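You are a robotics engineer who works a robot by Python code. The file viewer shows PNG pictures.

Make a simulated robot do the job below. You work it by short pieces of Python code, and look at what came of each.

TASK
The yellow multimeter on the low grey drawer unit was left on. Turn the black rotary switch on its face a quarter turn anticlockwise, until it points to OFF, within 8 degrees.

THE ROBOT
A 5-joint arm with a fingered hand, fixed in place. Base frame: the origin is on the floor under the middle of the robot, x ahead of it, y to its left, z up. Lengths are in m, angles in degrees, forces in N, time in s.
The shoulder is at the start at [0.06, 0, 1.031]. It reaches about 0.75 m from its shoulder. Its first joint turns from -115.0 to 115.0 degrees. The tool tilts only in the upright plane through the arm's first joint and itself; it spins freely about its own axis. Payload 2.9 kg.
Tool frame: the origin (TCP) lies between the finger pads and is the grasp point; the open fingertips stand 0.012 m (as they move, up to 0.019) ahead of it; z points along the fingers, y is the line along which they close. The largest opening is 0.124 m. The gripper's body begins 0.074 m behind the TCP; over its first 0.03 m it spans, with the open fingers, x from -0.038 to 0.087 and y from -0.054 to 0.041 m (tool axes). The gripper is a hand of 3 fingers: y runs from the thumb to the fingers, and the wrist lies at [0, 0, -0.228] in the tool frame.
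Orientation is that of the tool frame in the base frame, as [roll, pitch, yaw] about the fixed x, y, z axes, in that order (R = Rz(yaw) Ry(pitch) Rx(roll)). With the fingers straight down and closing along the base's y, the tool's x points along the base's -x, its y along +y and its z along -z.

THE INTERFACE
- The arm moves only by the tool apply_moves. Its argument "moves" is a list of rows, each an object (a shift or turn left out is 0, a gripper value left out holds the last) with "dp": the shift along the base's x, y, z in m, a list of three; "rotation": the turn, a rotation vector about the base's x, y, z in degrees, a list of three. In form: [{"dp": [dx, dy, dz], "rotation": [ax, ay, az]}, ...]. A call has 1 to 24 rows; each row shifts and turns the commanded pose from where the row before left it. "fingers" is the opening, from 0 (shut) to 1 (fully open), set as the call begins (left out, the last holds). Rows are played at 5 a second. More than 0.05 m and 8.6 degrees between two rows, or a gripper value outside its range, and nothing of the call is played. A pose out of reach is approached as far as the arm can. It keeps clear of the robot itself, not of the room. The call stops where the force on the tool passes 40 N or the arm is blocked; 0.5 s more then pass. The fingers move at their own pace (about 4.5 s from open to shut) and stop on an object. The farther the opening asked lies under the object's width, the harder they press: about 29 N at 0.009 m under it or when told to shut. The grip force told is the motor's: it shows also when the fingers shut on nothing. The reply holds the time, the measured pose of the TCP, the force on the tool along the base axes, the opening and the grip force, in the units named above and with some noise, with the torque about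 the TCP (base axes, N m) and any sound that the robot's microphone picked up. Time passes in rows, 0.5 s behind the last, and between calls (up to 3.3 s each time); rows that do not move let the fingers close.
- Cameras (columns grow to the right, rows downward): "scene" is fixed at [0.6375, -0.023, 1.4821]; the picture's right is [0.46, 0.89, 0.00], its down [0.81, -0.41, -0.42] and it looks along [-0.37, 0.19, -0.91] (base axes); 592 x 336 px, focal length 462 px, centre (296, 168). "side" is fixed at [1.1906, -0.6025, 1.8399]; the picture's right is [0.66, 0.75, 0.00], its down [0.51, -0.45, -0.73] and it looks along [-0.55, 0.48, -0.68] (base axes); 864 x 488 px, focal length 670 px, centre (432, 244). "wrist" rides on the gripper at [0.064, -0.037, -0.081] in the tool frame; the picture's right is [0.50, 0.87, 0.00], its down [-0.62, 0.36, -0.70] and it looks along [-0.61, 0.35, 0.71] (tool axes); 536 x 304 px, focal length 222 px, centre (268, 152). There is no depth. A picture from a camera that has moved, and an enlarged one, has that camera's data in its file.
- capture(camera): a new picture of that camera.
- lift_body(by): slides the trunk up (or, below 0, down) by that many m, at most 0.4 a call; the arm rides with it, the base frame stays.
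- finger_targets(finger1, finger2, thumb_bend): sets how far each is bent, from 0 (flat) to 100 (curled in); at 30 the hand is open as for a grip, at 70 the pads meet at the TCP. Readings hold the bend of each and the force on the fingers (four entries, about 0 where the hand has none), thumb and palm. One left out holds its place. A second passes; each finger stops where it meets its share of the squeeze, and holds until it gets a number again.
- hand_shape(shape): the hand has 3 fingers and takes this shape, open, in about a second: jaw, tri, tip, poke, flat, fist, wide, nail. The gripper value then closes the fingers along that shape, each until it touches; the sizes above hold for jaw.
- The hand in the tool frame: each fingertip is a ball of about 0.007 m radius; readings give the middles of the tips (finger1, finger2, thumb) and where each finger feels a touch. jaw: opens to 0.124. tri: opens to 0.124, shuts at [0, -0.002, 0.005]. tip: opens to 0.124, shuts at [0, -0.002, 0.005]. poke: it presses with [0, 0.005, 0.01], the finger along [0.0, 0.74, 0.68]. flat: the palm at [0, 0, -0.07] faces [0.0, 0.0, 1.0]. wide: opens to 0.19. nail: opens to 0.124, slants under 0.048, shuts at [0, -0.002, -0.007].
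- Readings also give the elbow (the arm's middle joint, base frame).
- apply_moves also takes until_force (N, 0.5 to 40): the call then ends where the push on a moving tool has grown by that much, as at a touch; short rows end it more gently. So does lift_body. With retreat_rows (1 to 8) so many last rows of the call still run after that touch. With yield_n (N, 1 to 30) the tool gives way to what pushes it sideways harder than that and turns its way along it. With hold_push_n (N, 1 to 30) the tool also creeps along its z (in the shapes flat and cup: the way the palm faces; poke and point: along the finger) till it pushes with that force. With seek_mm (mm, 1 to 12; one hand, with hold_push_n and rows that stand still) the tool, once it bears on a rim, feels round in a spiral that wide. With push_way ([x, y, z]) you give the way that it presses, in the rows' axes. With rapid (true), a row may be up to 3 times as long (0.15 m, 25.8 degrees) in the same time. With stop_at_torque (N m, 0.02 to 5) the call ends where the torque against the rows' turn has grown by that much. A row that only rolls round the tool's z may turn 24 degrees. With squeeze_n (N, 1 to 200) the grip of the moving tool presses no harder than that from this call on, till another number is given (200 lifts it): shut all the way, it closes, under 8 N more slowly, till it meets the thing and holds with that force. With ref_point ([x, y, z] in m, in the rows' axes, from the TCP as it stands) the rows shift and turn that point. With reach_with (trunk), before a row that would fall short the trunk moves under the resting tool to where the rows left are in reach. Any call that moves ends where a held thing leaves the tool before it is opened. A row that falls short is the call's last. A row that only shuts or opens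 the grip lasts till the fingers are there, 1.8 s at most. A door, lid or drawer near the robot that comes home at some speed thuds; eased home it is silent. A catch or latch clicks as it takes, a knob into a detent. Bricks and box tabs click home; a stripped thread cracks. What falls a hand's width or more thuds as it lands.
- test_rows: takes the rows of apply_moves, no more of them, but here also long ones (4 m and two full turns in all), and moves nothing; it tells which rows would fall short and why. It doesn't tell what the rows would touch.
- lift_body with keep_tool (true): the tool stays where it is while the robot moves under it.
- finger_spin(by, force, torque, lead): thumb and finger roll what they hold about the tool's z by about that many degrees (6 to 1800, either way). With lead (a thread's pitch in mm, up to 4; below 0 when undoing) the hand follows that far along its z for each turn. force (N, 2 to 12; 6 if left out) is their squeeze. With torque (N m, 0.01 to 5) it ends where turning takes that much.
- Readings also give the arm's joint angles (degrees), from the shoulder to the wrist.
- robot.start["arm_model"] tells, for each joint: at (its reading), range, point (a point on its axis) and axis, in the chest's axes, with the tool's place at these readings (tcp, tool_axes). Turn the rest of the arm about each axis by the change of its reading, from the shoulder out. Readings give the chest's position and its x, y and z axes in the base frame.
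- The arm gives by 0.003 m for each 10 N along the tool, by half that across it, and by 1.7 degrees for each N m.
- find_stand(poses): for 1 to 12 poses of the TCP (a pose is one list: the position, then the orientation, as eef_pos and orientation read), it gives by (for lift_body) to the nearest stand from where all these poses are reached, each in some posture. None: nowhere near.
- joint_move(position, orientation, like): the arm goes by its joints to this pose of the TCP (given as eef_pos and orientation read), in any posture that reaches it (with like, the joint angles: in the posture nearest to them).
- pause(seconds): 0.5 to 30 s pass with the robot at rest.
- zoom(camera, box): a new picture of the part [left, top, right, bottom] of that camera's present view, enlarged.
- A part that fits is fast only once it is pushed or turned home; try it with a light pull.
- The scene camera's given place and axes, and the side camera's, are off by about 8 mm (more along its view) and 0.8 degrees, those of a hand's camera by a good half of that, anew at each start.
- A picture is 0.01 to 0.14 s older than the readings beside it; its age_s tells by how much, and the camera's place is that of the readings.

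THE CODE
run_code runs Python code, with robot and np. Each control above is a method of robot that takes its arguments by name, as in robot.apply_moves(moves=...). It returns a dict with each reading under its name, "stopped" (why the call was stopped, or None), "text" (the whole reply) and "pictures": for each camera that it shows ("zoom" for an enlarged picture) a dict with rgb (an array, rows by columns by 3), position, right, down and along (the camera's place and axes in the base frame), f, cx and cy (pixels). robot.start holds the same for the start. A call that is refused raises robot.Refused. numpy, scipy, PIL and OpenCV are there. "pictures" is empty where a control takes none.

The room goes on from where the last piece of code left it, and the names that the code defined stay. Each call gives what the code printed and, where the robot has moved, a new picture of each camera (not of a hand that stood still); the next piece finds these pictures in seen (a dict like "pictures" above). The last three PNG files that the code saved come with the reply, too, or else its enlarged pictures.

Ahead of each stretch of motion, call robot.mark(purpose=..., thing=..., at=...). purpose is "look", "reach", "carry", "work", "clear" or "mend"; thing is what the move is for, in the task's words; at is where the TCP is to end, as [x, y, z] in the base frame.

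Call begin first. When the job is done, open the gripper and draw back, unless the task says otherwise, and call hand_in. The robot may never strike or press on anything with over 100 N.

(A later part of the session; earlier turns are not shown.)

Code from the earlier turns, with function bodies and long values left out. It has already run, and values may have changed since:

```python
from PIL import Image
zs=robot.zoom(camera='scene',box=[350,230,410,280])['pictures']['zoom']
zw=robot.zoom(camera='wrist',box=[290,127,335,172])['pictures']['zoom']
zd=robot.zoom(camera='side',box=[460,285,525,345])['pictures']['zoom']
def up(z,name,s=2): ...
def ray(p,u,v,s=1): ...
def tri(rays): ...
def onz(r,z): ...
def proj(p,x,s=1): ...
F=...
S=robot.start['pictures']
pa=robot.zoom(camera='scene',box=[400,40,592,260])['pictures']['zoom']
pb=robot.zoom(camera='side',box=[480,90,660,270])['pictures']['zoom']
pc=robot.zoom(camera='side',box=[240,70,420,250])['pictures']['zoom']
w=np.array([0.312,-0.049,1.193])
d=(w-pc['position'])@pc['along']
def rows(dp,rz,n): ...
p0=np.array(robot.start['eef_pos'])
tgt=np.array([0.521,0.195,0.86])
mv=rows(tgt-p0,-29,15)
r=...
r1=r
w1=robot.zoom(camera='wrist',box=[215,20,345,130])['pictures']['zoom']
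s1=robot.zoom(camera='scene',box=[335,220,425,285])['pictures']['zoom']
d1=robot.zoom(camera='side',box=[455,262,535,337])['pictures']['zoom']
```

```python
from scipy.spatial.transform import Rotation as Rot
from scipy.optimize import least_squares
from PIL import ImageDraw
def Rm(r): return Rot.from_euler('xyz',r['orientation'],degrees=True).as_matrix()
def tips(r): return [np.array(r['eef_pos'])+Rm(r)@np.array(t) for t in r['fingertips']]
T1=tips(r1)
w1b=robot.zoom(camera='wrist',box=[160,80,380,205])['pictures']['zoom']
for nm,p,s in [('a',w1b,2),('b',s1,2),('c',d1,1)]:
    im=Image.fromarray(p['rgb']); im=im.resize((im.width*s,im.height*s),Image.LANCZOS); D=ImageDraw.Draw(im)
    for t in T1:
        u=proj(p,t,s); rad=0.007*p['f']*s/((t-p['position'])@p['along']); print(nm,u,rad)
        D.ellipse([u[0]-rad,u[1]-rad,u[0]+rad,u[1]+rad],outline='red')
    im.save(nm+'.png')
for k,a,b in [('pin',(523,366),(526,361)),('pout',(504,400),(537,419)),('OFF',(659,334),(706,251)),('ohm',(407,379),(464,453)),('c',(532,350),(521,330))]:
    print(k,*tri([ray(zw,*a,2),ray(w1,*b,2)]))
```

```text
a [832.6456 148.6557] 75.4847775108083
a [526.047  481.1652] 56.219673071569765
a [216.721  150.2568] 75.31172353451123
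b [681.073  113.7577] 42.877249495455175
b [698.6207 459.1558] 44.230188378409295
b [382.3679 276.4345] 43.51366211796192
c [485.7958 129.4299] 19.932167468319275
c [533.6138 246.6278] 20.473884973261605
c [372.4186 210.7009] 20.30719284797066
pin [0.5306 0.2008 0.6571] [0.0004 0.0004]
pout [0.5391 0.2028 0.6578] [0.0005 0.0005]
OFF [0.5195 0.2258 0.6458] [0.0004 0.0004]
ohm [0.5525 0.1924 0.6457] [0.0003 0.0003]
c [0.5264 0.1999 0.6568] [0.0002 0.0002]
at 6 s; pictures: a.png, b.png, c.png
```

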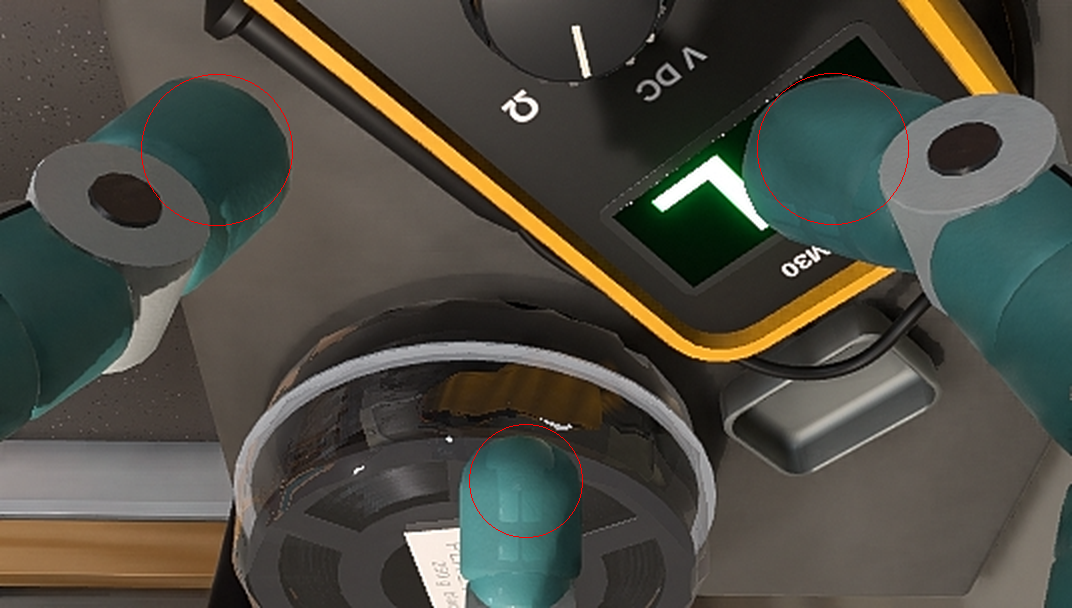

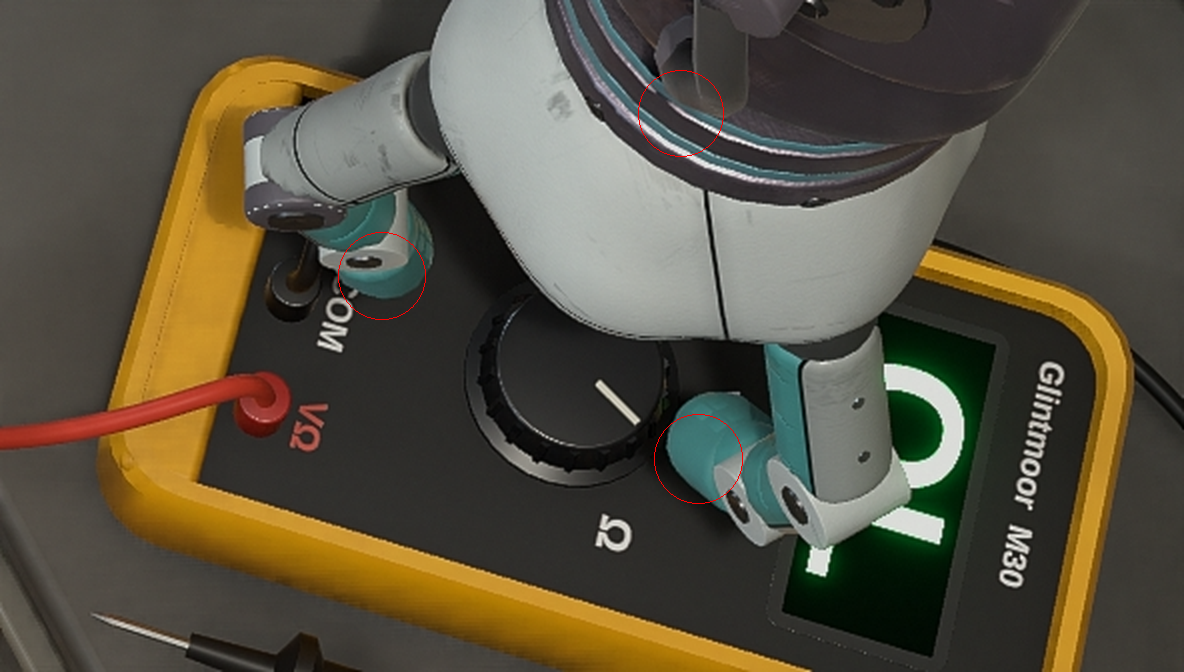

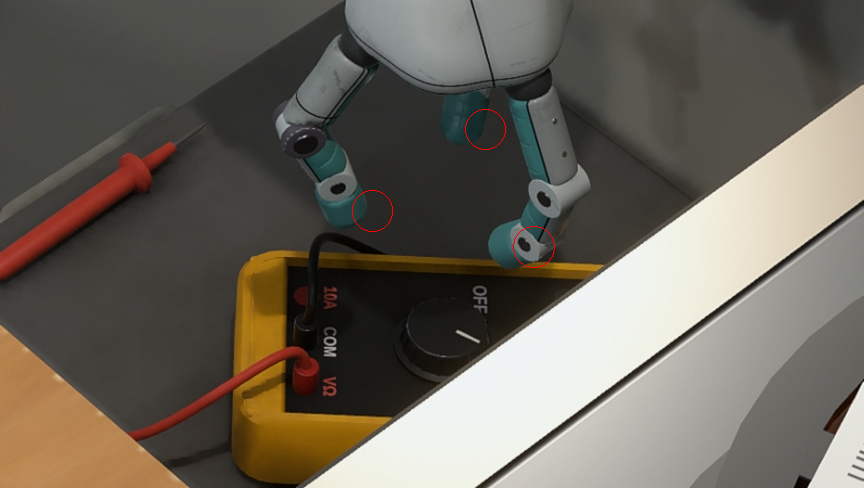

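```python
T0=tips(robot.start)
obs=[] # cam, pic, scale, point(name or xyz), uv, sigma(px)
def add(cam,p,s,pt,uv,sig): obs.append((cam,p,s,pt,np.array(uv,float),sig))
for k,(a,b,c) in F.items():
    if a: add('scene',zs,2,k,a,3)
    if b: add('wrist',zw,2,k,b,4)
    if c: add('side',zd,1,k,c,2)
add('scene',zs,2,'c',(576,340),3);add('wrist',zw,2,'c',(532,350),4);add('side',zd,1,'c',(471,222),2)
for k,uv in dict(pin=(526,361),pout=(537,419),OFF=(706,251),ohm=(464,453),c=(521,330),VOhm=(200,194),COM=(297,78),dispA=(847,372)).items(): add('wrist',w1,2,k,uv,3)
for t,uv in zip(T1,[(821,154),(520,492),(211,153)]): add('wrist',w1b,2,t,uv,5)
add('scene',s1,2,T1[1],(711,437),4);add('scene',s1,2,T1[2],(391,254),4)
for t,uv in zip(T1,[(461,123),(509,246),(346,206)]): add('side',d1,1,t,uv,2.5)
add('scene',S['scene'],2,T0[2],(197,320),2);add('scene',S['scene'],2,T0[1],(395,329),2)
add('side',S['side'],2,T0[2],(631,458),2);add('side',S['side'],2,T0[1],(754,441),2)
add('scene',S['scene'],2,'tc',(497,501),2);add('wrist',S['wrist'],2,'tc',(498,281),2);add('side',S['side'],2,'tc',(818,589),2)
def solve():
    names=sorted({o[3] for o in obs if isinstance(o[3],str)}); cams=['scene','side','wrist']
    X0=[tri([ray(o[1],*o[4],o[2]) for o in obs if isinstance(o[3],str) and o[3]==n])[0] for n in names]
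    def res(x):
        out=[]
        for cam,p,s,pt,uv,sig in obs:
            e=x[6*cams.index(cam):][:6]
            X=x[18+3*names.index(pt):][:3] if isinstance(pt,str) else pt
            out+=list((proj(fix(p,e),X,s)-uv)/sig)
        for i,k in enumerate([1,1,.55]):
            out+=list(x[6*i:6*i+3]/(0.007*k))+list(x[6*i+3:6*i+6]/(np.radians(.7)*k))
        return np.array(out)
    so=least_squares(res,np.r_[np.zeros(18),np.ravel(X0)],x_scale=1e-3)
    C=np.sqrt(np.diag(np.linalg.inv(so.jac.T@so.jac)))
    E={c:so.x[6*i:6*i+6] for i,c in enumerate(cams)}
    X={n:so.x[18+3*i:21+3*i] for i,n in enumerate(names)}
    print('rms',np.sqrt(np.mean(so.fun**2)),E)
    for i,n in enumerate(names): print(n,X[n],C[18+3*i:21+3*i])
    return E,X
def fix(p,e):
    A=np.array([p['right'],p['down'],p['along']]).T
    B=A@Rot.from_rotvec(e[3:]).as_matrix()
    q=dict(p); q['position']=p['position']+A@e[:3]; q['right'],q['down'],q['along']=B.T
    return q
E,X=solve()
```

```text
rms 0.5087487351563369 {'scene': array([ 0.0032, -0.0015,  0.0226, -0.0118, -0.0006,  0.0047]), 'side': array([-0.0001,  0.0006,  0.0048, -0.0013,  0.0058, -0.0067]), 'wrist': array([ 0.0009, -0.0007, -0.0016, -0.0016, -0.0009,  0.0007])}
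10A [0.482  0.1859 0.6466] [0.0005 0.0006 0.0011]
COM [0.4972 0.1711 0.6465] [0.0004 0.0005 0.0009]
M30 [0.5871 0.2505 0.6463] [0.0005 0.0007 0.0015]
OFF [0.5186 0.2263 0.6465] [0.0004 0.0005 0.0009]
VOhm [0.512  0.1566 0.6462] [0.0004 0.0005 0.0009]
c [0.5256 0.2005 0.657 ] [0.0004 0.0004 0.0008]
dispA [0.5365 0.2503 0.6469] [0.0005 0.0006 0.0011]
dispB [0.5544 0.2693 0.6449] [0.0006 0.0008 0.0015]
ohm [0.5517 0.1931 0.6465] [0.0005 0.0004 0.001 ]
pin [0.5298 0.2014 0.6576] [0.0004 0.0004 0.0008]
pout [0.5386 0.2036 0.6581] [0.0004 0.0004 0.0008]
tc [ 0.4499 -0.0016  0.7988] [0.0011 0.001  0.0019]
at 6 s; pictures: none, as the robot has not moved
```

```python
P=[]
for i in range(8):
    c=robot.capture(camera='wrist'); P.append(c['pictures']['wrist']['position'])
print(np.array(P),np.mean(P,0)); print(c['text'],c.keys())
```

```text
[[0.4479 0.1919 0.8148]
 [0.4479 0.1919 0.8148]
 [0.4479 0.1919 0.8148]
 [0.4479 0.1919 0.8148]
 [0.4479 0.1919 0.8148]
 [0.4479 0.1919 0.8148]
 [0.4479 0.1919 0.8148]
 [0.4479 0.1919 0.8148]] [0.4479 0.1919 0.8148]
taken dict_keys(['stopped', 'text', 'taken', 'pictures'])
at 6 s; pictures: none, as the robot has not moved
```

```python
robot.mark(purpose='reach',thing='black rotary switch of the multimeter',at=[0.5258,0.2008,0.66])
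r2=robot.apply_moves(moves=rows([0.0042,0.007,-0.062],0,7),fingers=0.35)
print(r2['text'])
w2=robot.zoom(camera='wrist',box=[180,85,360,200])['pictures']['zoom']
s2=robot.zoom(camera='scene',box=[335,220,425,285])['pictures']['zoom']
d2=robot.zoom(camera='side',box=[455,270,535,340])['pictures']['zoom']
def show(r,L):
    for nm,cam,p,s in L:
        q=fix(p,E[cam])
        im=Image.fromarray(p['rgb']); im=im.resize((im.width*s,im.height*s),Image.LANCZOS); D=ImageDraw.Draw(im)
        for t in tips(r):
            u=proj(q,t,s); rad=0.007*p['f']*s/((t-q['position'])@q['along'])
            D.ellipse([u[0]-rad,u[1]-rad,u[0]+rad,u[1]+rad],outline='red')
        for a in np.radians(np.arange(0,360,15)):
            u=proj(q,X['c']+0.0142*np.array([np.cos(a),np.sin(a),0]),s); D.ellipse([u[0]-1,u[1]-1,u[0]+1,u[1]+1],fill='cyan')
        im.save(nm+'.png')
show(r2,[('a','wrist',w2,2),('b','scene',s2,2),('c','side',d2,1)])
print(w2['position'])
```

```text
t: 8.3
eef_pos: [0.5255, 0.2027, 0.6727]
orientation: [-179.9, -0.1, 150.9]
wrist_force: [0.5, 0.6, 0.4]
wrist_torque: [-0.02, -0.02, 0.0]
finger_gap: 0.0442
finger_force: 0.0
shape: jaw
bend: [56.0, 56.0, 55.0]
finger forces: [0.0, 0.0, 0.0, 0.0, 0.1, 0.0]
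fingertips: [[0.0236, 0.0139, 0.005], [-0.0241, 0.0133, 0.005], [-0.0004, -0.0285, 0.0049]]
joint angles: [-23.2, 70.8, 0.0, 45.3, 0.0, 63.9, -37.7]
elbow: [0.3231, 0.1145, 0.9704]
joints allow a turn about the tool's z of: [210.0, -130.0]
trunk travel left (down, up): [-0.447, 0.543]
chest position: [0.0016, 0.0017, 0.9052]
chest axes: [[1.0, 0.0, -0.0012], [0.0, 1.0, -0.002], [0.0012, 0.002, 1.0]]
[0.4519 0.1987 0.7525]
at 8 s; pictures: scene, wrist, side, a.png, b.png, c.png
```

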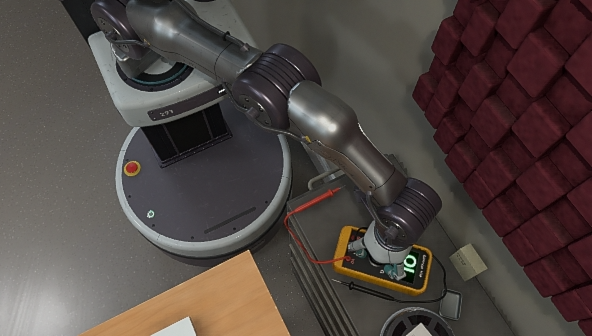

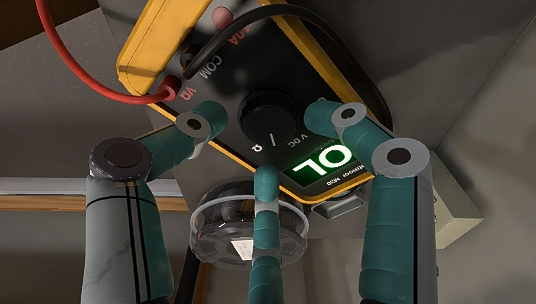

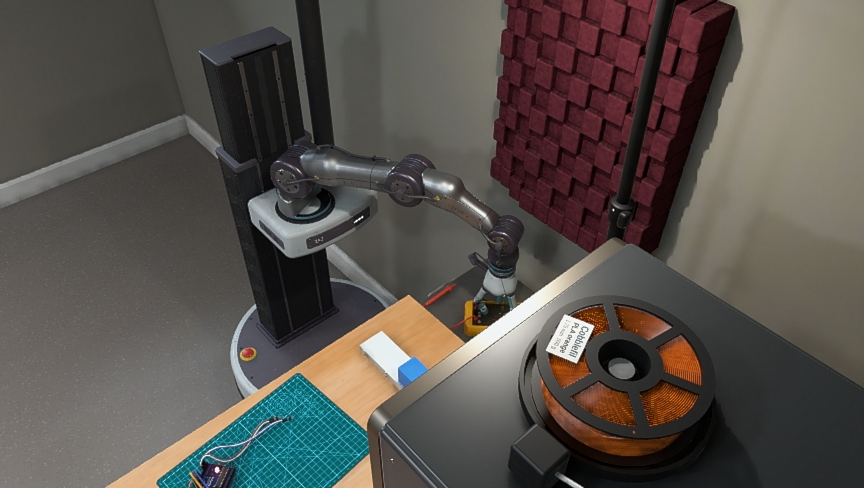

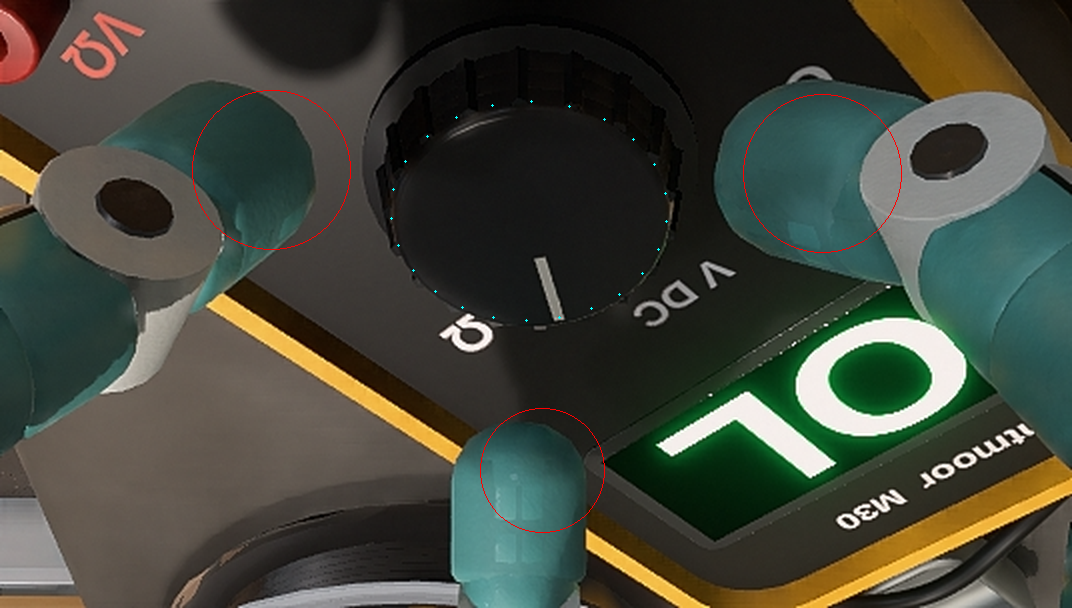

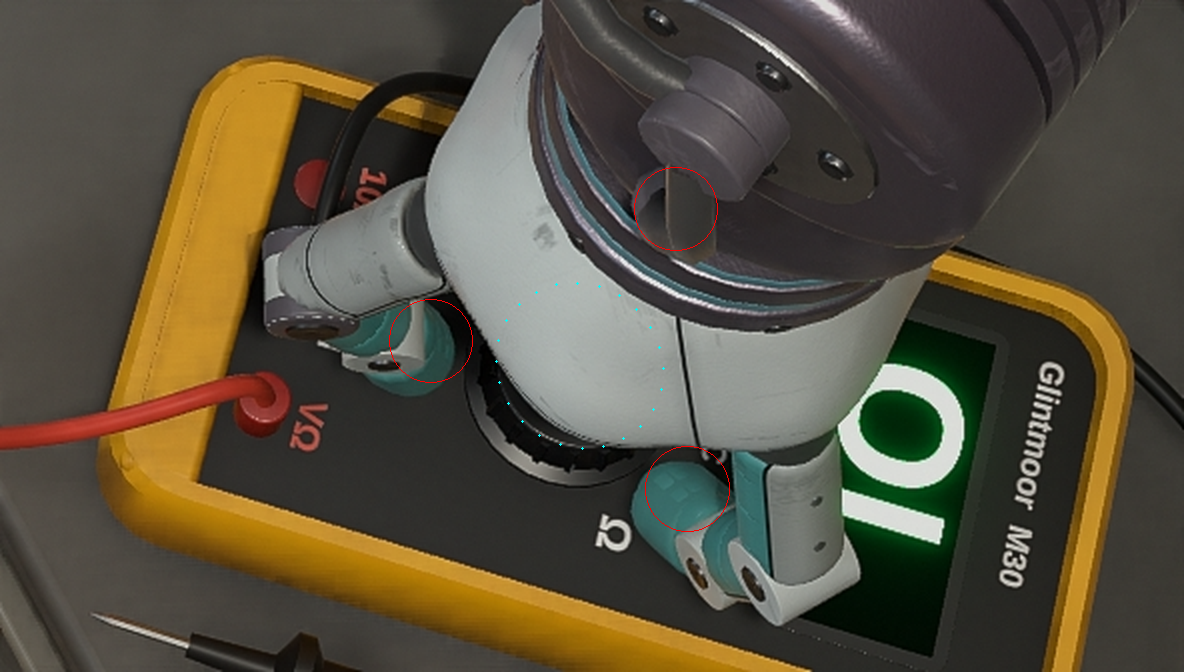

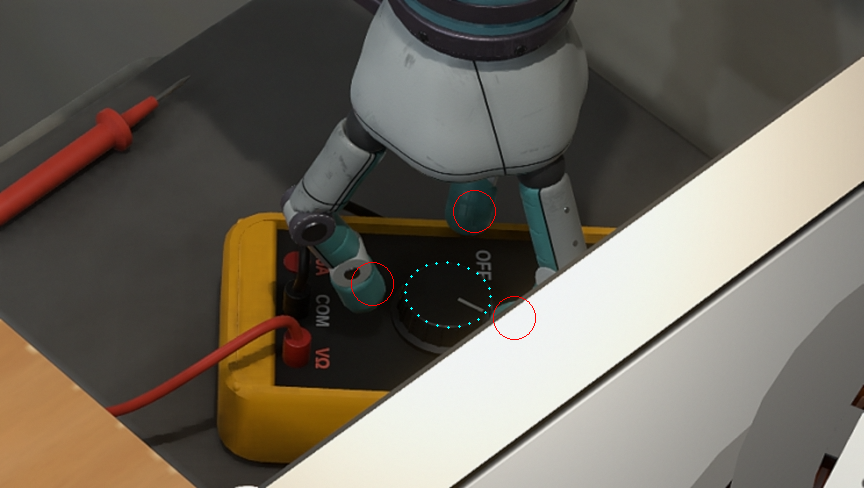

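```python
def camtcp():
    c=robot.capture(camera='wrist')['pictures']['wrist']
    A=np.array([c['right'],c['down'],c['along']]).T
    c0=S['wrist'];A0=np.array([c0['right'],c0['down'],c0['along']]).T
    R=A@A0.T@Rm(robot.start)
    return c['position']-R@np.array([0.064,-0.037,-0.081]),Rot.from_matrix(R).as_euler('xyz',degrees=True)
mv=[{'dp':[0,0.0002,-0.003]}]*2+[{'dp':[0,0,-0.002]}]*2+[{'dp':[0,0,-0.001]}]*6
r3=robot.apply_moves(moves=mv,until_force=2.0)
print(r3['text']);print(camtcp())
w3=robot.zoom(camera='wrist',box=[180,85,360,200])['pictures']['zoom']
s3=robot.zoom(camera='scene',box=[335,220,425,285])['pictures']['zoom']
d3=robot.zoom(camera='side',box=[455,270,535,340])['pictures']['zoom']
up(w3,'a.png');up(s3,'b.png');up(d3,'c.png',1)
```

```text
t: 10.8
eef_pos: [0.5248, 0.2015, 0.6598]
orientation: [-179.9, -0.1, 150.9]
wrist_force: [-0.7, 0.4, 1.0]
wrist_torque: [-0.03, 0.0, -0.03]
finger_gap: 0.0443
finger_force: 0.1
shape: jaw
bend: [56.0, 56.0, 55.0]
finger forces: [0.1, 0.1, 0.0, 0.0, 0.1, 0.0]
fingertips: [[0.0236, 0.0139, 0.005], [-0.0241, 0.0133, 0.005], [-0.0004, -0.0285, 0.0049]]
joint angles: [-23.3, 72.4, 0.0, 44.9, 0.0, 62.8, -37.6]
elbow: [0.3273, 0.1153, 0.961]
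joints allow a turn about the tool's z of: [210.0, -130.0]
trunk travel left (down, up): [-0.447, 0.543]
chest position: [0.0016, 0.0017, 0.9052]
chest axes: [[1.0, 0.0, -0.0011], [0.0, 1.0, -0.002], [0.0011, 0.002, 1.0]]
stopped in row 10: the force on the tool changed by as much as was asked; the commanded pose now lies on the row's line, as far along as the tool got
(array([0.5268, 0.2006, 0.6587]), array([-179.7616,    0.1299,  150.9588]))
at 11 s; pictures: scene, wrist, side, a.png, b.png, c.png
```

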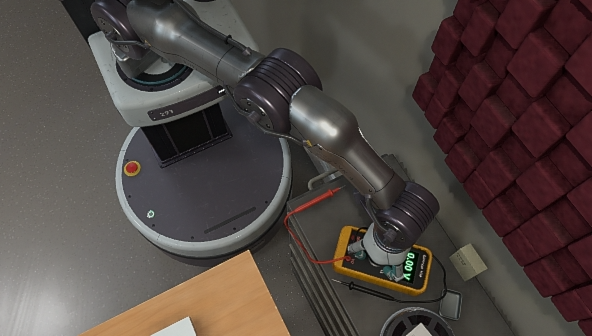

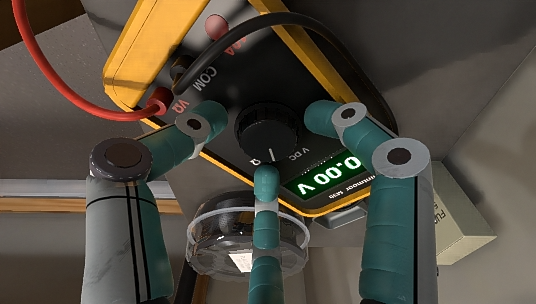

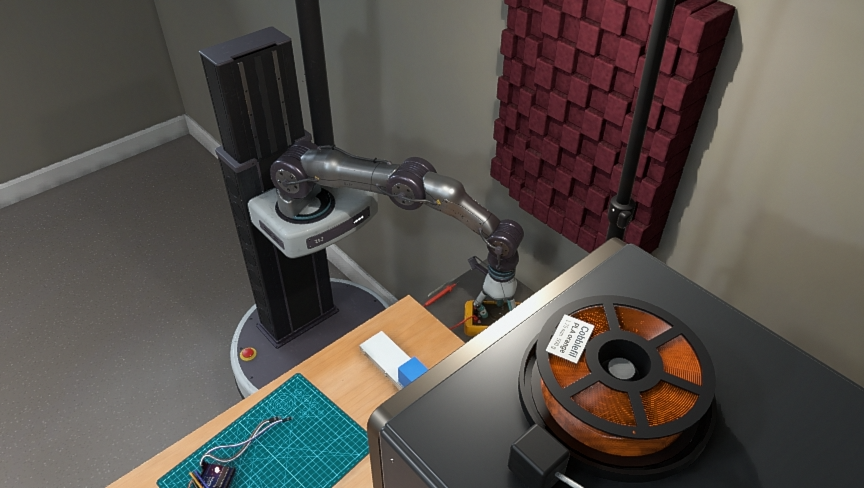

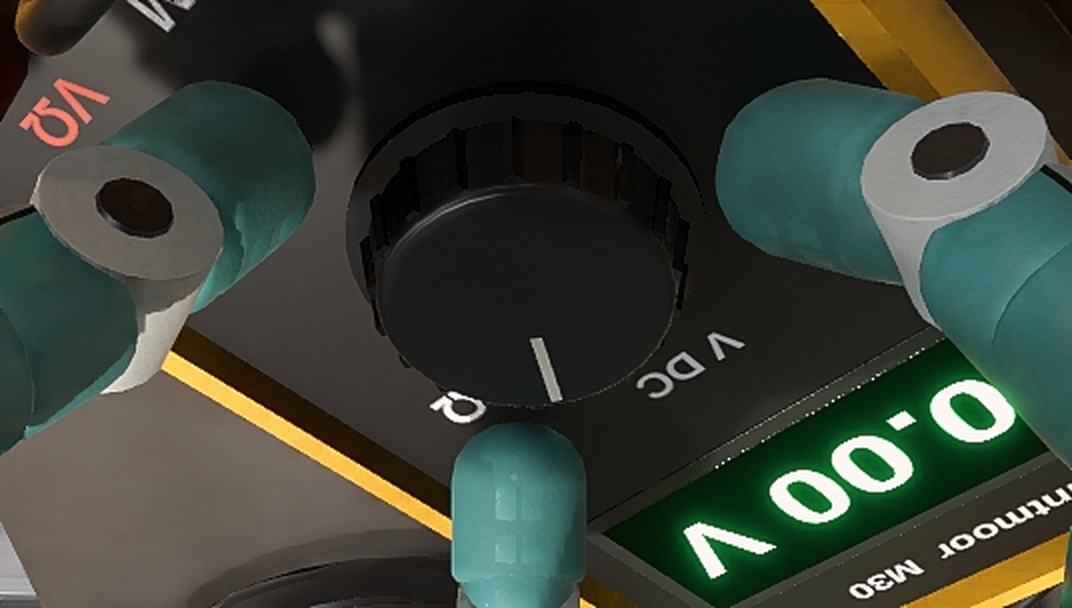

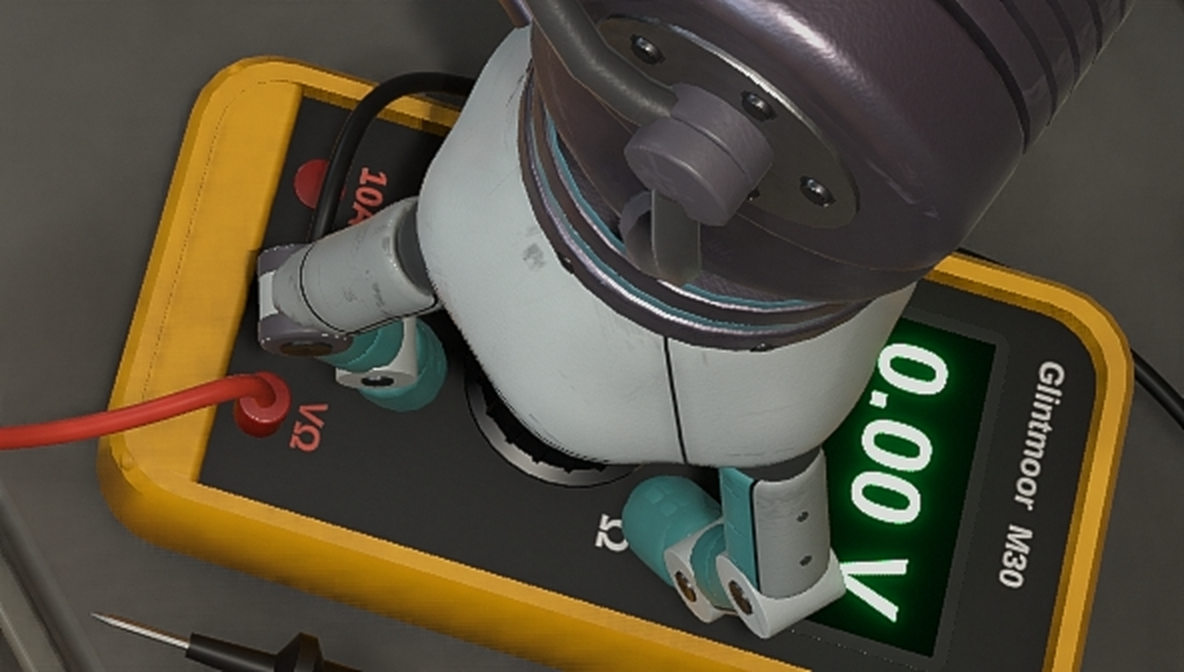

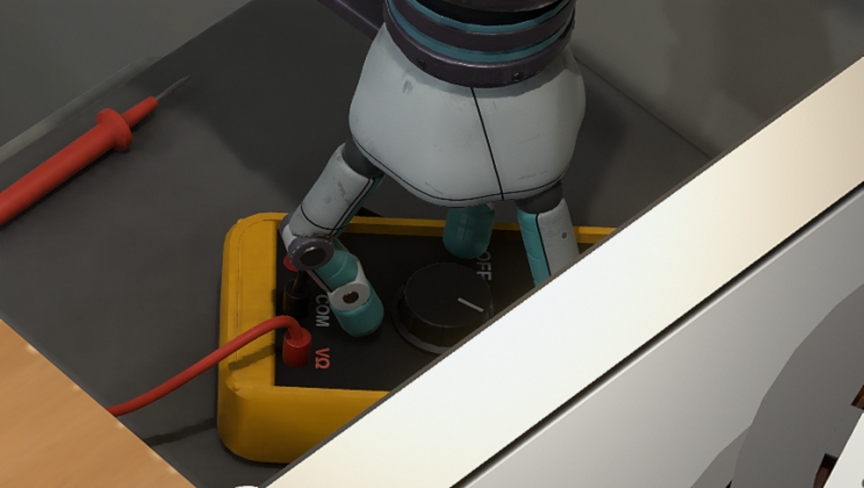

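```python
q=fix(w3,E['wrist']); d=onz(ray(q,556,401,2),0.6575)-onz(ray(q,537,338,2),0.6575); print('pointer',np.degrees(np.arctan2(d[1],d[0])))
r4=robot.apply_moves(moves=[{'dp':[0,0,0.0004]}]+[{'dp':[0,0,0]}]*5,fingers=0.0,squeeze_n=14)
print(r4['text']);print(camtcp())
w4=robot.zoom(camera='wrist',box=[180,85,360,200])['pictures']['zoom']
s4=robot.zoom(camera='scene',box=[335,220,425,285])['pictures']['zoom']
d4=robot.zoom(camera='side',box=[455,270,535,340])['pictures']['zoom']
up(w4,'a.png');up(s4,'b.png');up(d4,'c.png',1)
```

```text
pointer 13.44389800828165
t: 12.9
eef_pos: [0.5244, 0.2018, 0.6594]
orientation: [-179.9, -0.1, 150.9]
wrist_force: [-0.8, 1.1, 0.4]
mean force: [0.11, 0.22, -0.17]
wrist_torque: [0.01, -0.02, 0.0]
finger_gap: 0.034
finger_force: 13.6
shape: jaw
bend: [60.0, 60.0, 59.0]
finger forces: [12.0, 12.3, 0.0, 0.0, 10.8, 0.1]
fingertips: [[0.0199, 0.0108, 0.0041], [-0.0198, 0.0107, 0.0041], [-0.0007, -0.022, 0.004]]
touch: [[0.0166, 0.0088, 0.0038], [-0.0152, 0.0096, 0.0043], [0.0004, -0.0183, 0.0032]]
joint angles: [-23.3, 72.2, 0.0, 45.2, 0.0, 62.6, -37.5]
elbow: [0.3242, 0.1165, 0.9648]
joints allow a turn about the tool's z of: [210.0, -130.0]
trunk travel left (down, up): [-0.447, 0.543]
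chest position: [0.0018, 0.0018, 0.9052]
chest axes: [[1.0, 0.0, -0.0014], [0.0, 1.0, -0.0021], [0.0014, 0.0021, 1.0]]
(array([0.5264, 0.201 , 0.6583]), array([-179.7615,    0.1299,  150.9352]))
at 13 s; pictures: scene, wrist, side, a.png, b.png, c.png
```

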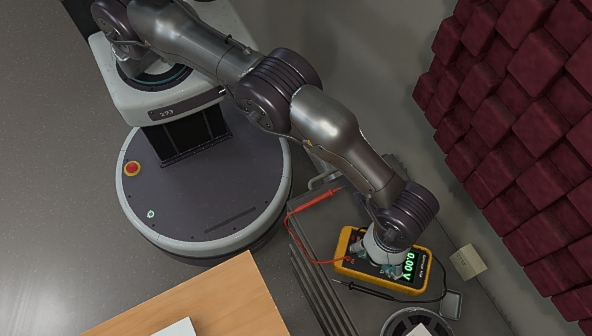

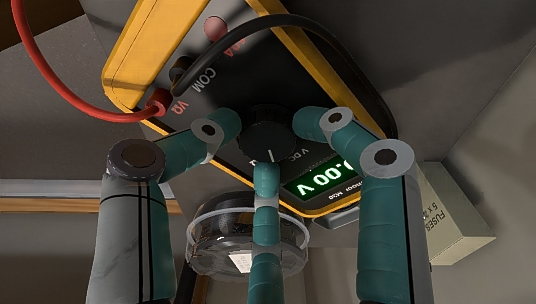

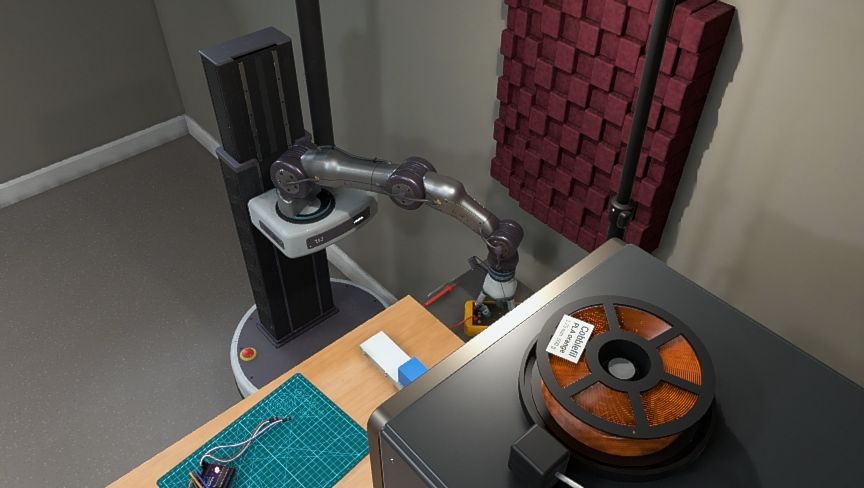

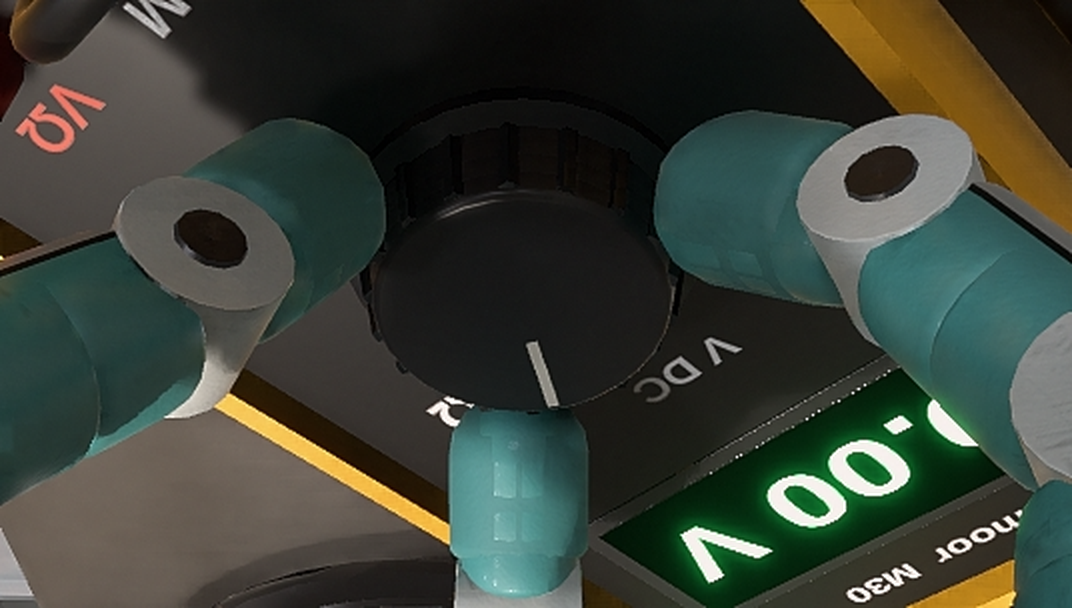

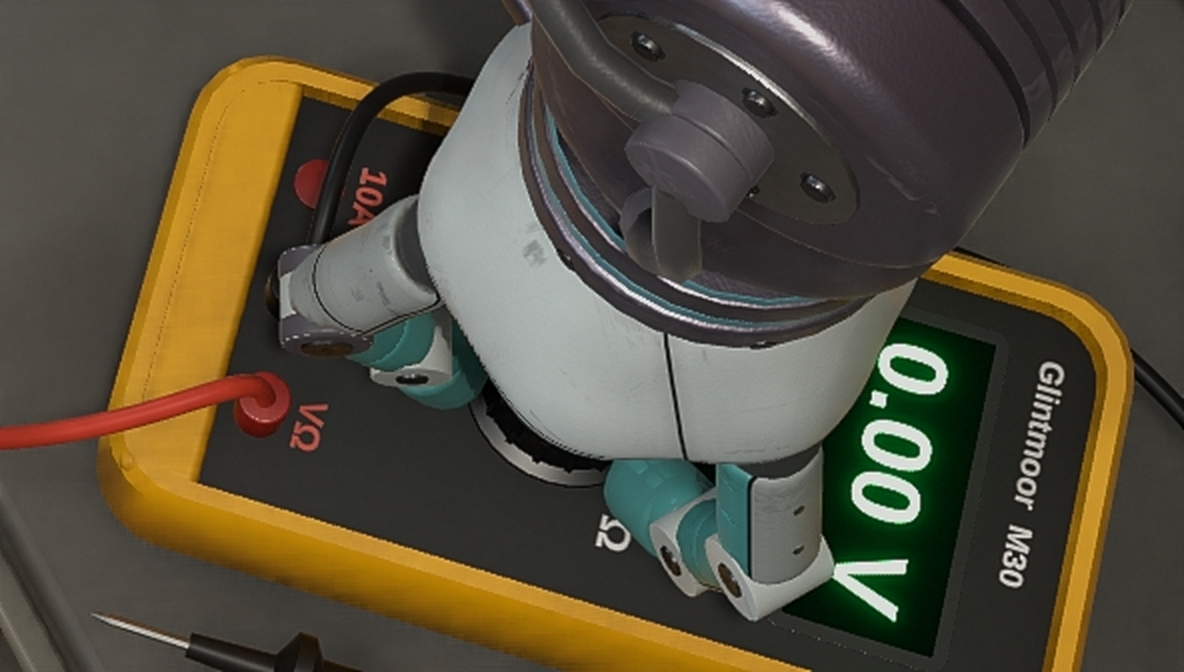

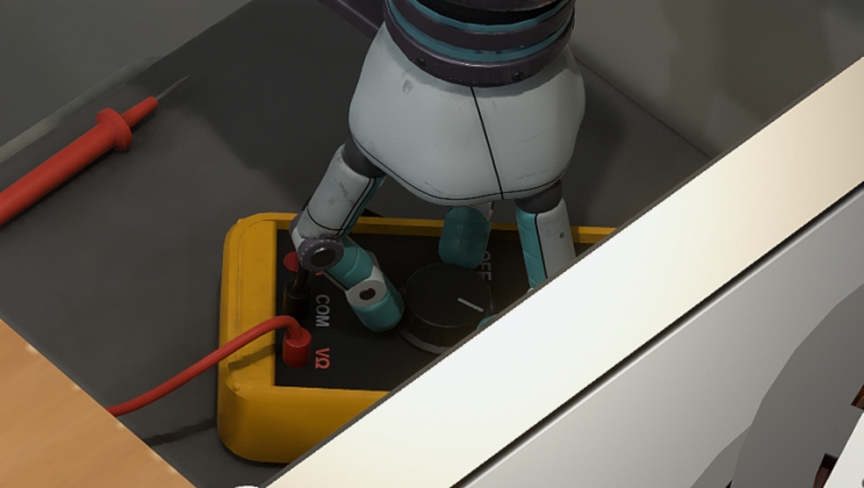

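```python
def yellow(p):
    a=p['rgb'].astype(int); m=(a[...,0]>90)&(a[...,0]-a[...,2]>70)&(a[...,1]>55)&(a[...,1]-a[...,2]>45)
    k=np.zeros_like(m); k[:, :115]=True; k[150:,510:]=True
    return m&k
y0=yellow(s4)
robot.mark(purpose='work',thing='black rotary switch of the multimeter',at=[0.5258,0.201,0.659])
rz=lambda L:[{'rotation':[0,0,float(a)]} for a in L]
r5=robot.apply_moves(moves=rz([3,5,6,6]),stop_at_torque=0.3)
s5=robot.zoom(camera='scene',box=[335,220,425,285])['pictures']['zoom']
y=yellow(s5); iou=(y&y0).sum()/(y|y0).sum()
print(r5['text'],iou)
if iou>0.8 and not r5['stopped']:
    r5=robot.apply_moves(moves=rz([5,7,7,7,7,7,7,7,6,5,3,2]),stop_at_torque=0.3)
    print(r5['text'])
print(camtcp())
w5=robot.zoom(camera='wrist',box=[180,85,360,200])['pictures']['zoom']
s5=robot.zoom(camera='scene',box=[335,220,425,285])['pictures']['zoom']
d5=robot.zoom(camera='side',box=[455,270,535,340])['pictures']['zoom']
up(w5,'a.png');up(s5,'b.png');up(d5,'c.png',1)
```

```text
t: 14.1
eef_pos: [0.5246, 0.2014, 0.6594]
orientation: [-179.8, -0.1, 171.0]
wrist_force: [0.2, 0.1, 0.5]
wrist_torque: [-0.02, -0.04, -0.06]
finger_gap: 0.034
finger_force: 14.1
shape: jaw
bend: [60.0, 60.0, 59.0]
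finger forces: [12.0, 12.6, 0.0, 0.0, 11.1, 0.1]
fingertips: [[0.0199, 0.0108, 0.0041], [-0.0198, 0.0107, 0.0041], [-0.0007, -0.022, 0.004]]
touch: [[0.0161, 0.0091, 0.0047], [-0.0166, 0.009, 0.004], [0.0007, -0.0181, 0.0045]]
joint angles: [-23.3, 72.2, 0.0, 45.3, 0.0, 62.5, -57.8]
elbow: [0.3242, 0.1165, 0.9648]
joints allow a turn about the tool's z of: [230.0, -110.0]
trunk travel left (down, up): [-0.447, 0.543]
chest position: [0.0019, 0.0018, 0.9052]
chest axes: [[1.0, 0.0, -0.0014], [0.0, 1.0, -0.0021], [0.0014, 0.0021, 1.0]] 0.8025245441795231
t: 17.5
eef_pos: [0.5259, 0.2, 0.6609]
orientation: [180.0, -0.3, -119.1]
wrist_force: [0.1, -0.2, 1.0]
wrist_torque: [-0.01, 0.0, 0.03]
finger_gap: 0.034
finger_force: 14.0
shape: jaw
bend: [60.0, 60.0, 59.0]
finger forces: [12.2, 12.6, 0.0, 0.0, 11.0, 0.1]
fingertips: [[0.0199, 0.0108, 0.0041], [-0.0198, 0.0107, 0.0041], [-0.0007, -0.022, 0.004]]
touch: [[0.0158, 0.0095, 0.0039], [-0.0164, 0.0101, 0.0034], [0.0006, -0.0182, 0.0043]]
joint angles: [-23.3, 71.9, 0.0, 45.8, 0.0, 62.3, -127.6]
elbow: [0.3265, 0.1149, 0.9644]
joints allow a turn about the tool's z of: [300.0, -40.0]
trunk travel left (down, up): [-0.447, 0.543]
chest position: [0.002, 0.0018, 0.9052]
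chest axes: [[1.0, 0.0, -0.0015], [0.0, 1.0, -0.0021], [0.0015, 0.0021, 1.0]]
heard: click
(array([0.5248, 0.1992, 0.66  ]), array([-179.9169,   -0.0695, -118.9835]))
at 18 s; pictures: scene, wrist, side, a.png, b.png, c.png
```

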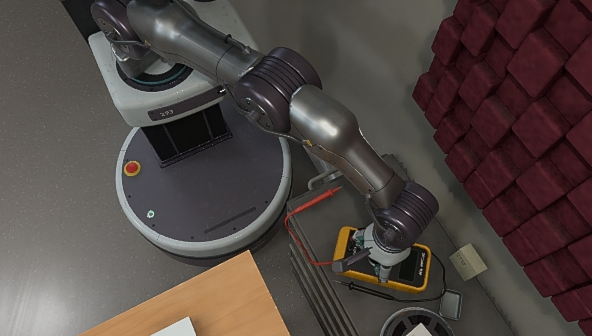

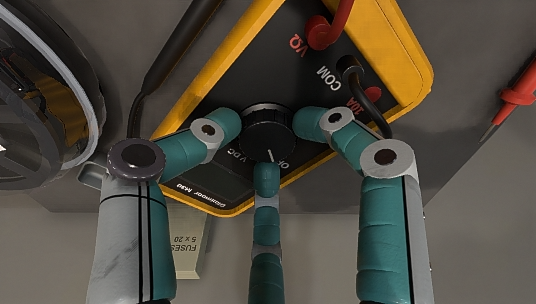

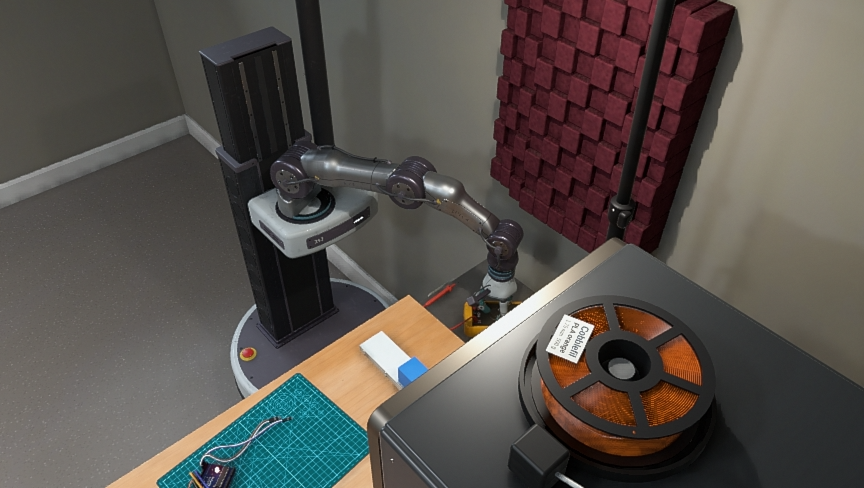

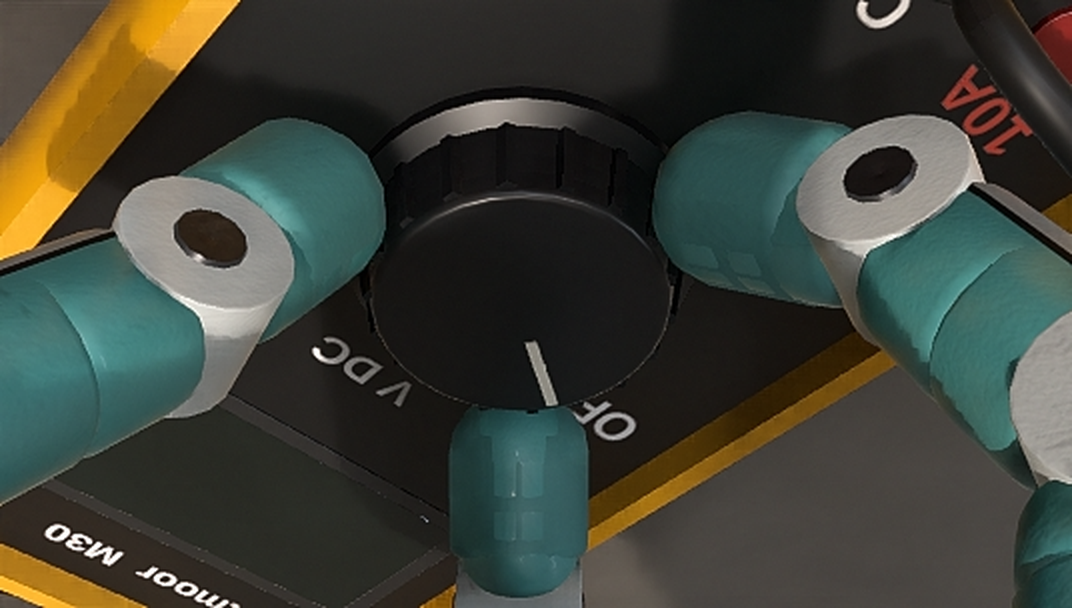

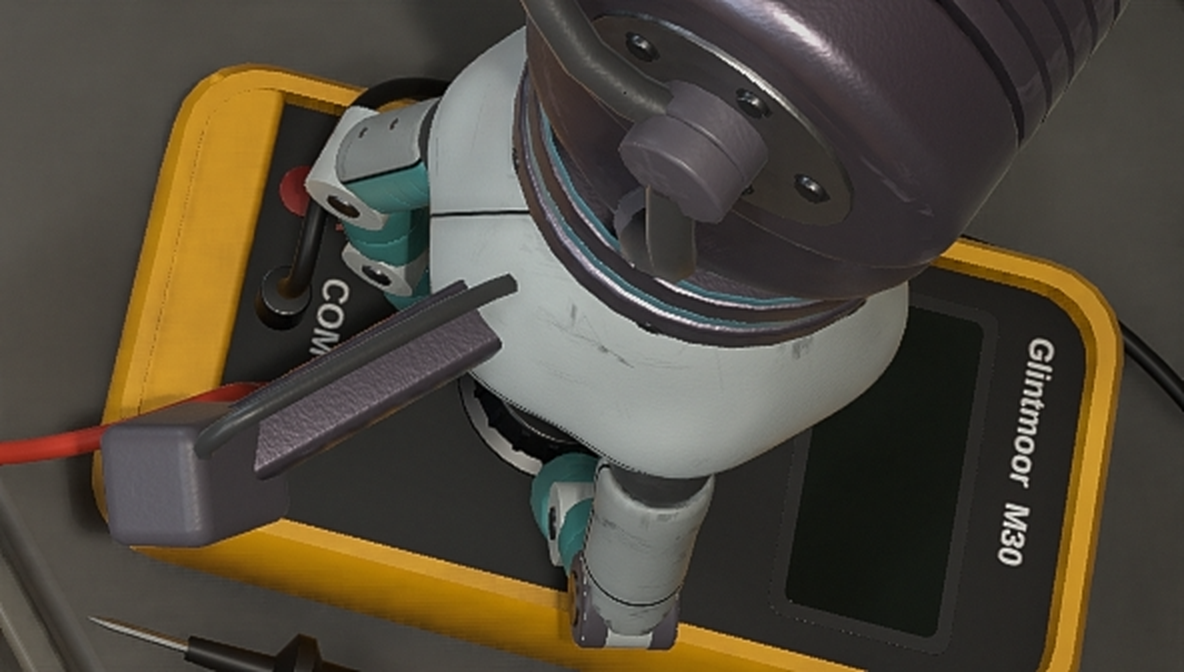

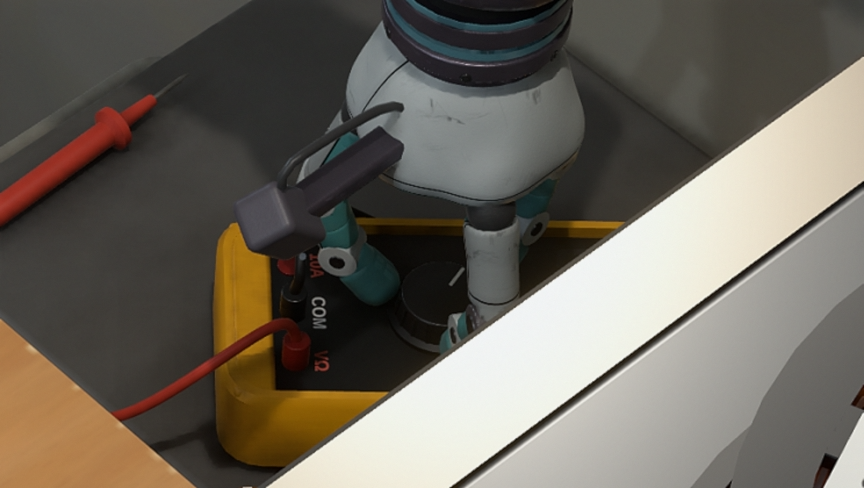

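```python
ang=lambda d: np.degrees(np.arctan2(d[1],d[0]))
def A(p,cam,a,b,z,s=2):
    q=fix(p,E[cam]); return ang(onz(ray(q,*b,s),z)-onz(ray(q,*a,s),z))
pt0=A(w3,'wrist',(537,338),(556,401),0.6575); pt1=A(w5,'wrist',(531,342),(552,405),0.6575)
m0=A(s4,'scene',(311,183),(1010,578),0.6465); m1=A(s5,'scene',(298,190),(1009,557),0.6465)
off0=ang(X['OFF']-X['c'])
print(pt0,pt1,'case turned',m1-m0,'relative turn',pt1-pt0-(m1-m0),'OFF now',off0+m1-m0,'error',pt1-(off0+m1-m0))
print('side',A(zd,'side',(484,227),(512,240),0.6575,1),A(d5,'side',(450,285),(463,268),0.6575,1))
```

```text
13.44389800828165 104.51994344955109 case turned 2.324654664401713 relative turn 88.75139077686774 OFF now 107.64357123264324 error -3.1236277830921466
side 16.282720624863103 105.63465017931809
at 18 s; pictures: none, as the robot has not moved
```

```python
n=12;t=np.linspace(0,1,n+1);sm=lambda t:t*t*(3-2*t)
z=0.15*sm(t);h=sm(np.clip((t-0.35)/0.65,0,1))
mv=[{'dp':[0,0,0]}]*4+[{'dp':[float(-0.055*a),float(-0.025*a),float(b)]} for a,b in zip(np.diff(h),np.diff(z))]
print(robot.test_rows(moves=mv)['text'])
robot.mark(purpose='clear',thing='black rotary switch of the multimeter',at=[0.471,0.176,0.81])
r6=robot.apply_moves(moves=mv,fingers=0.37)
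print(r6['text'])
s6=robot.zoom(camera='scene',box=[350,230,410,280])['pictures']['zoom']
s6b=robot.zoom(camera='scene',box=[325,205,445,305])['pictures']['zoom']
d6=robot.zoom(camera='side',box=[460,285,525,345])['pictures']['zoom']
up(s6,'a.png');up(s6b,'b.png',1);up(d6,'c.png',1)
```

```text
every row is in reach
fingertips at the last pose, as now bent (base frame): [[0.451, 0.165, 0.806], [0.47, 0.199, 0.806], [0.489, 0.166, 0.806]]
t: 22.3
eef_pos: [0.4703, 0.1765, 0.8098]
orientation: [180.0, -0.3, -119.1]
wrist_force: [-0.3, 0.2, 0.8]
wrist_torque: [0.01, 0.02, 0.02]
finger_gap: 0.0455
finger_force: 0.2
shape: jaw
bend: [55.0, 55.0, 55.0]
finger forces: [0.0, 0.0, 0.1, 0.0, 0.0, 0.0]
fingertips: [[0.025, 0.0154, 0.0048], [-0.026, 0.0157, 0.0057], [0.0, -0.03, 0.0047]]
joint angles: [-23.1, 43.1, 0.0, 70.1, 0.0, 66.9, -127.8]
elbow: [0.2653, 0.0875, 1.0993]
joints allow a turn about the tool's z of: [300.0, -40.0]
trunk travel left (down, up): [-0.447, 0.543]
chest position: [0.0014, 0.0016, 0.9052]
chest axes: [[1.0, 0.0, -0.0008], [0.0, 1.0, -0.0018], [0.0008, 0.0018, 1.0]]
heard: click
at 22 s; pictures: scene, wrist, side, a.png, b.png, c.png
```

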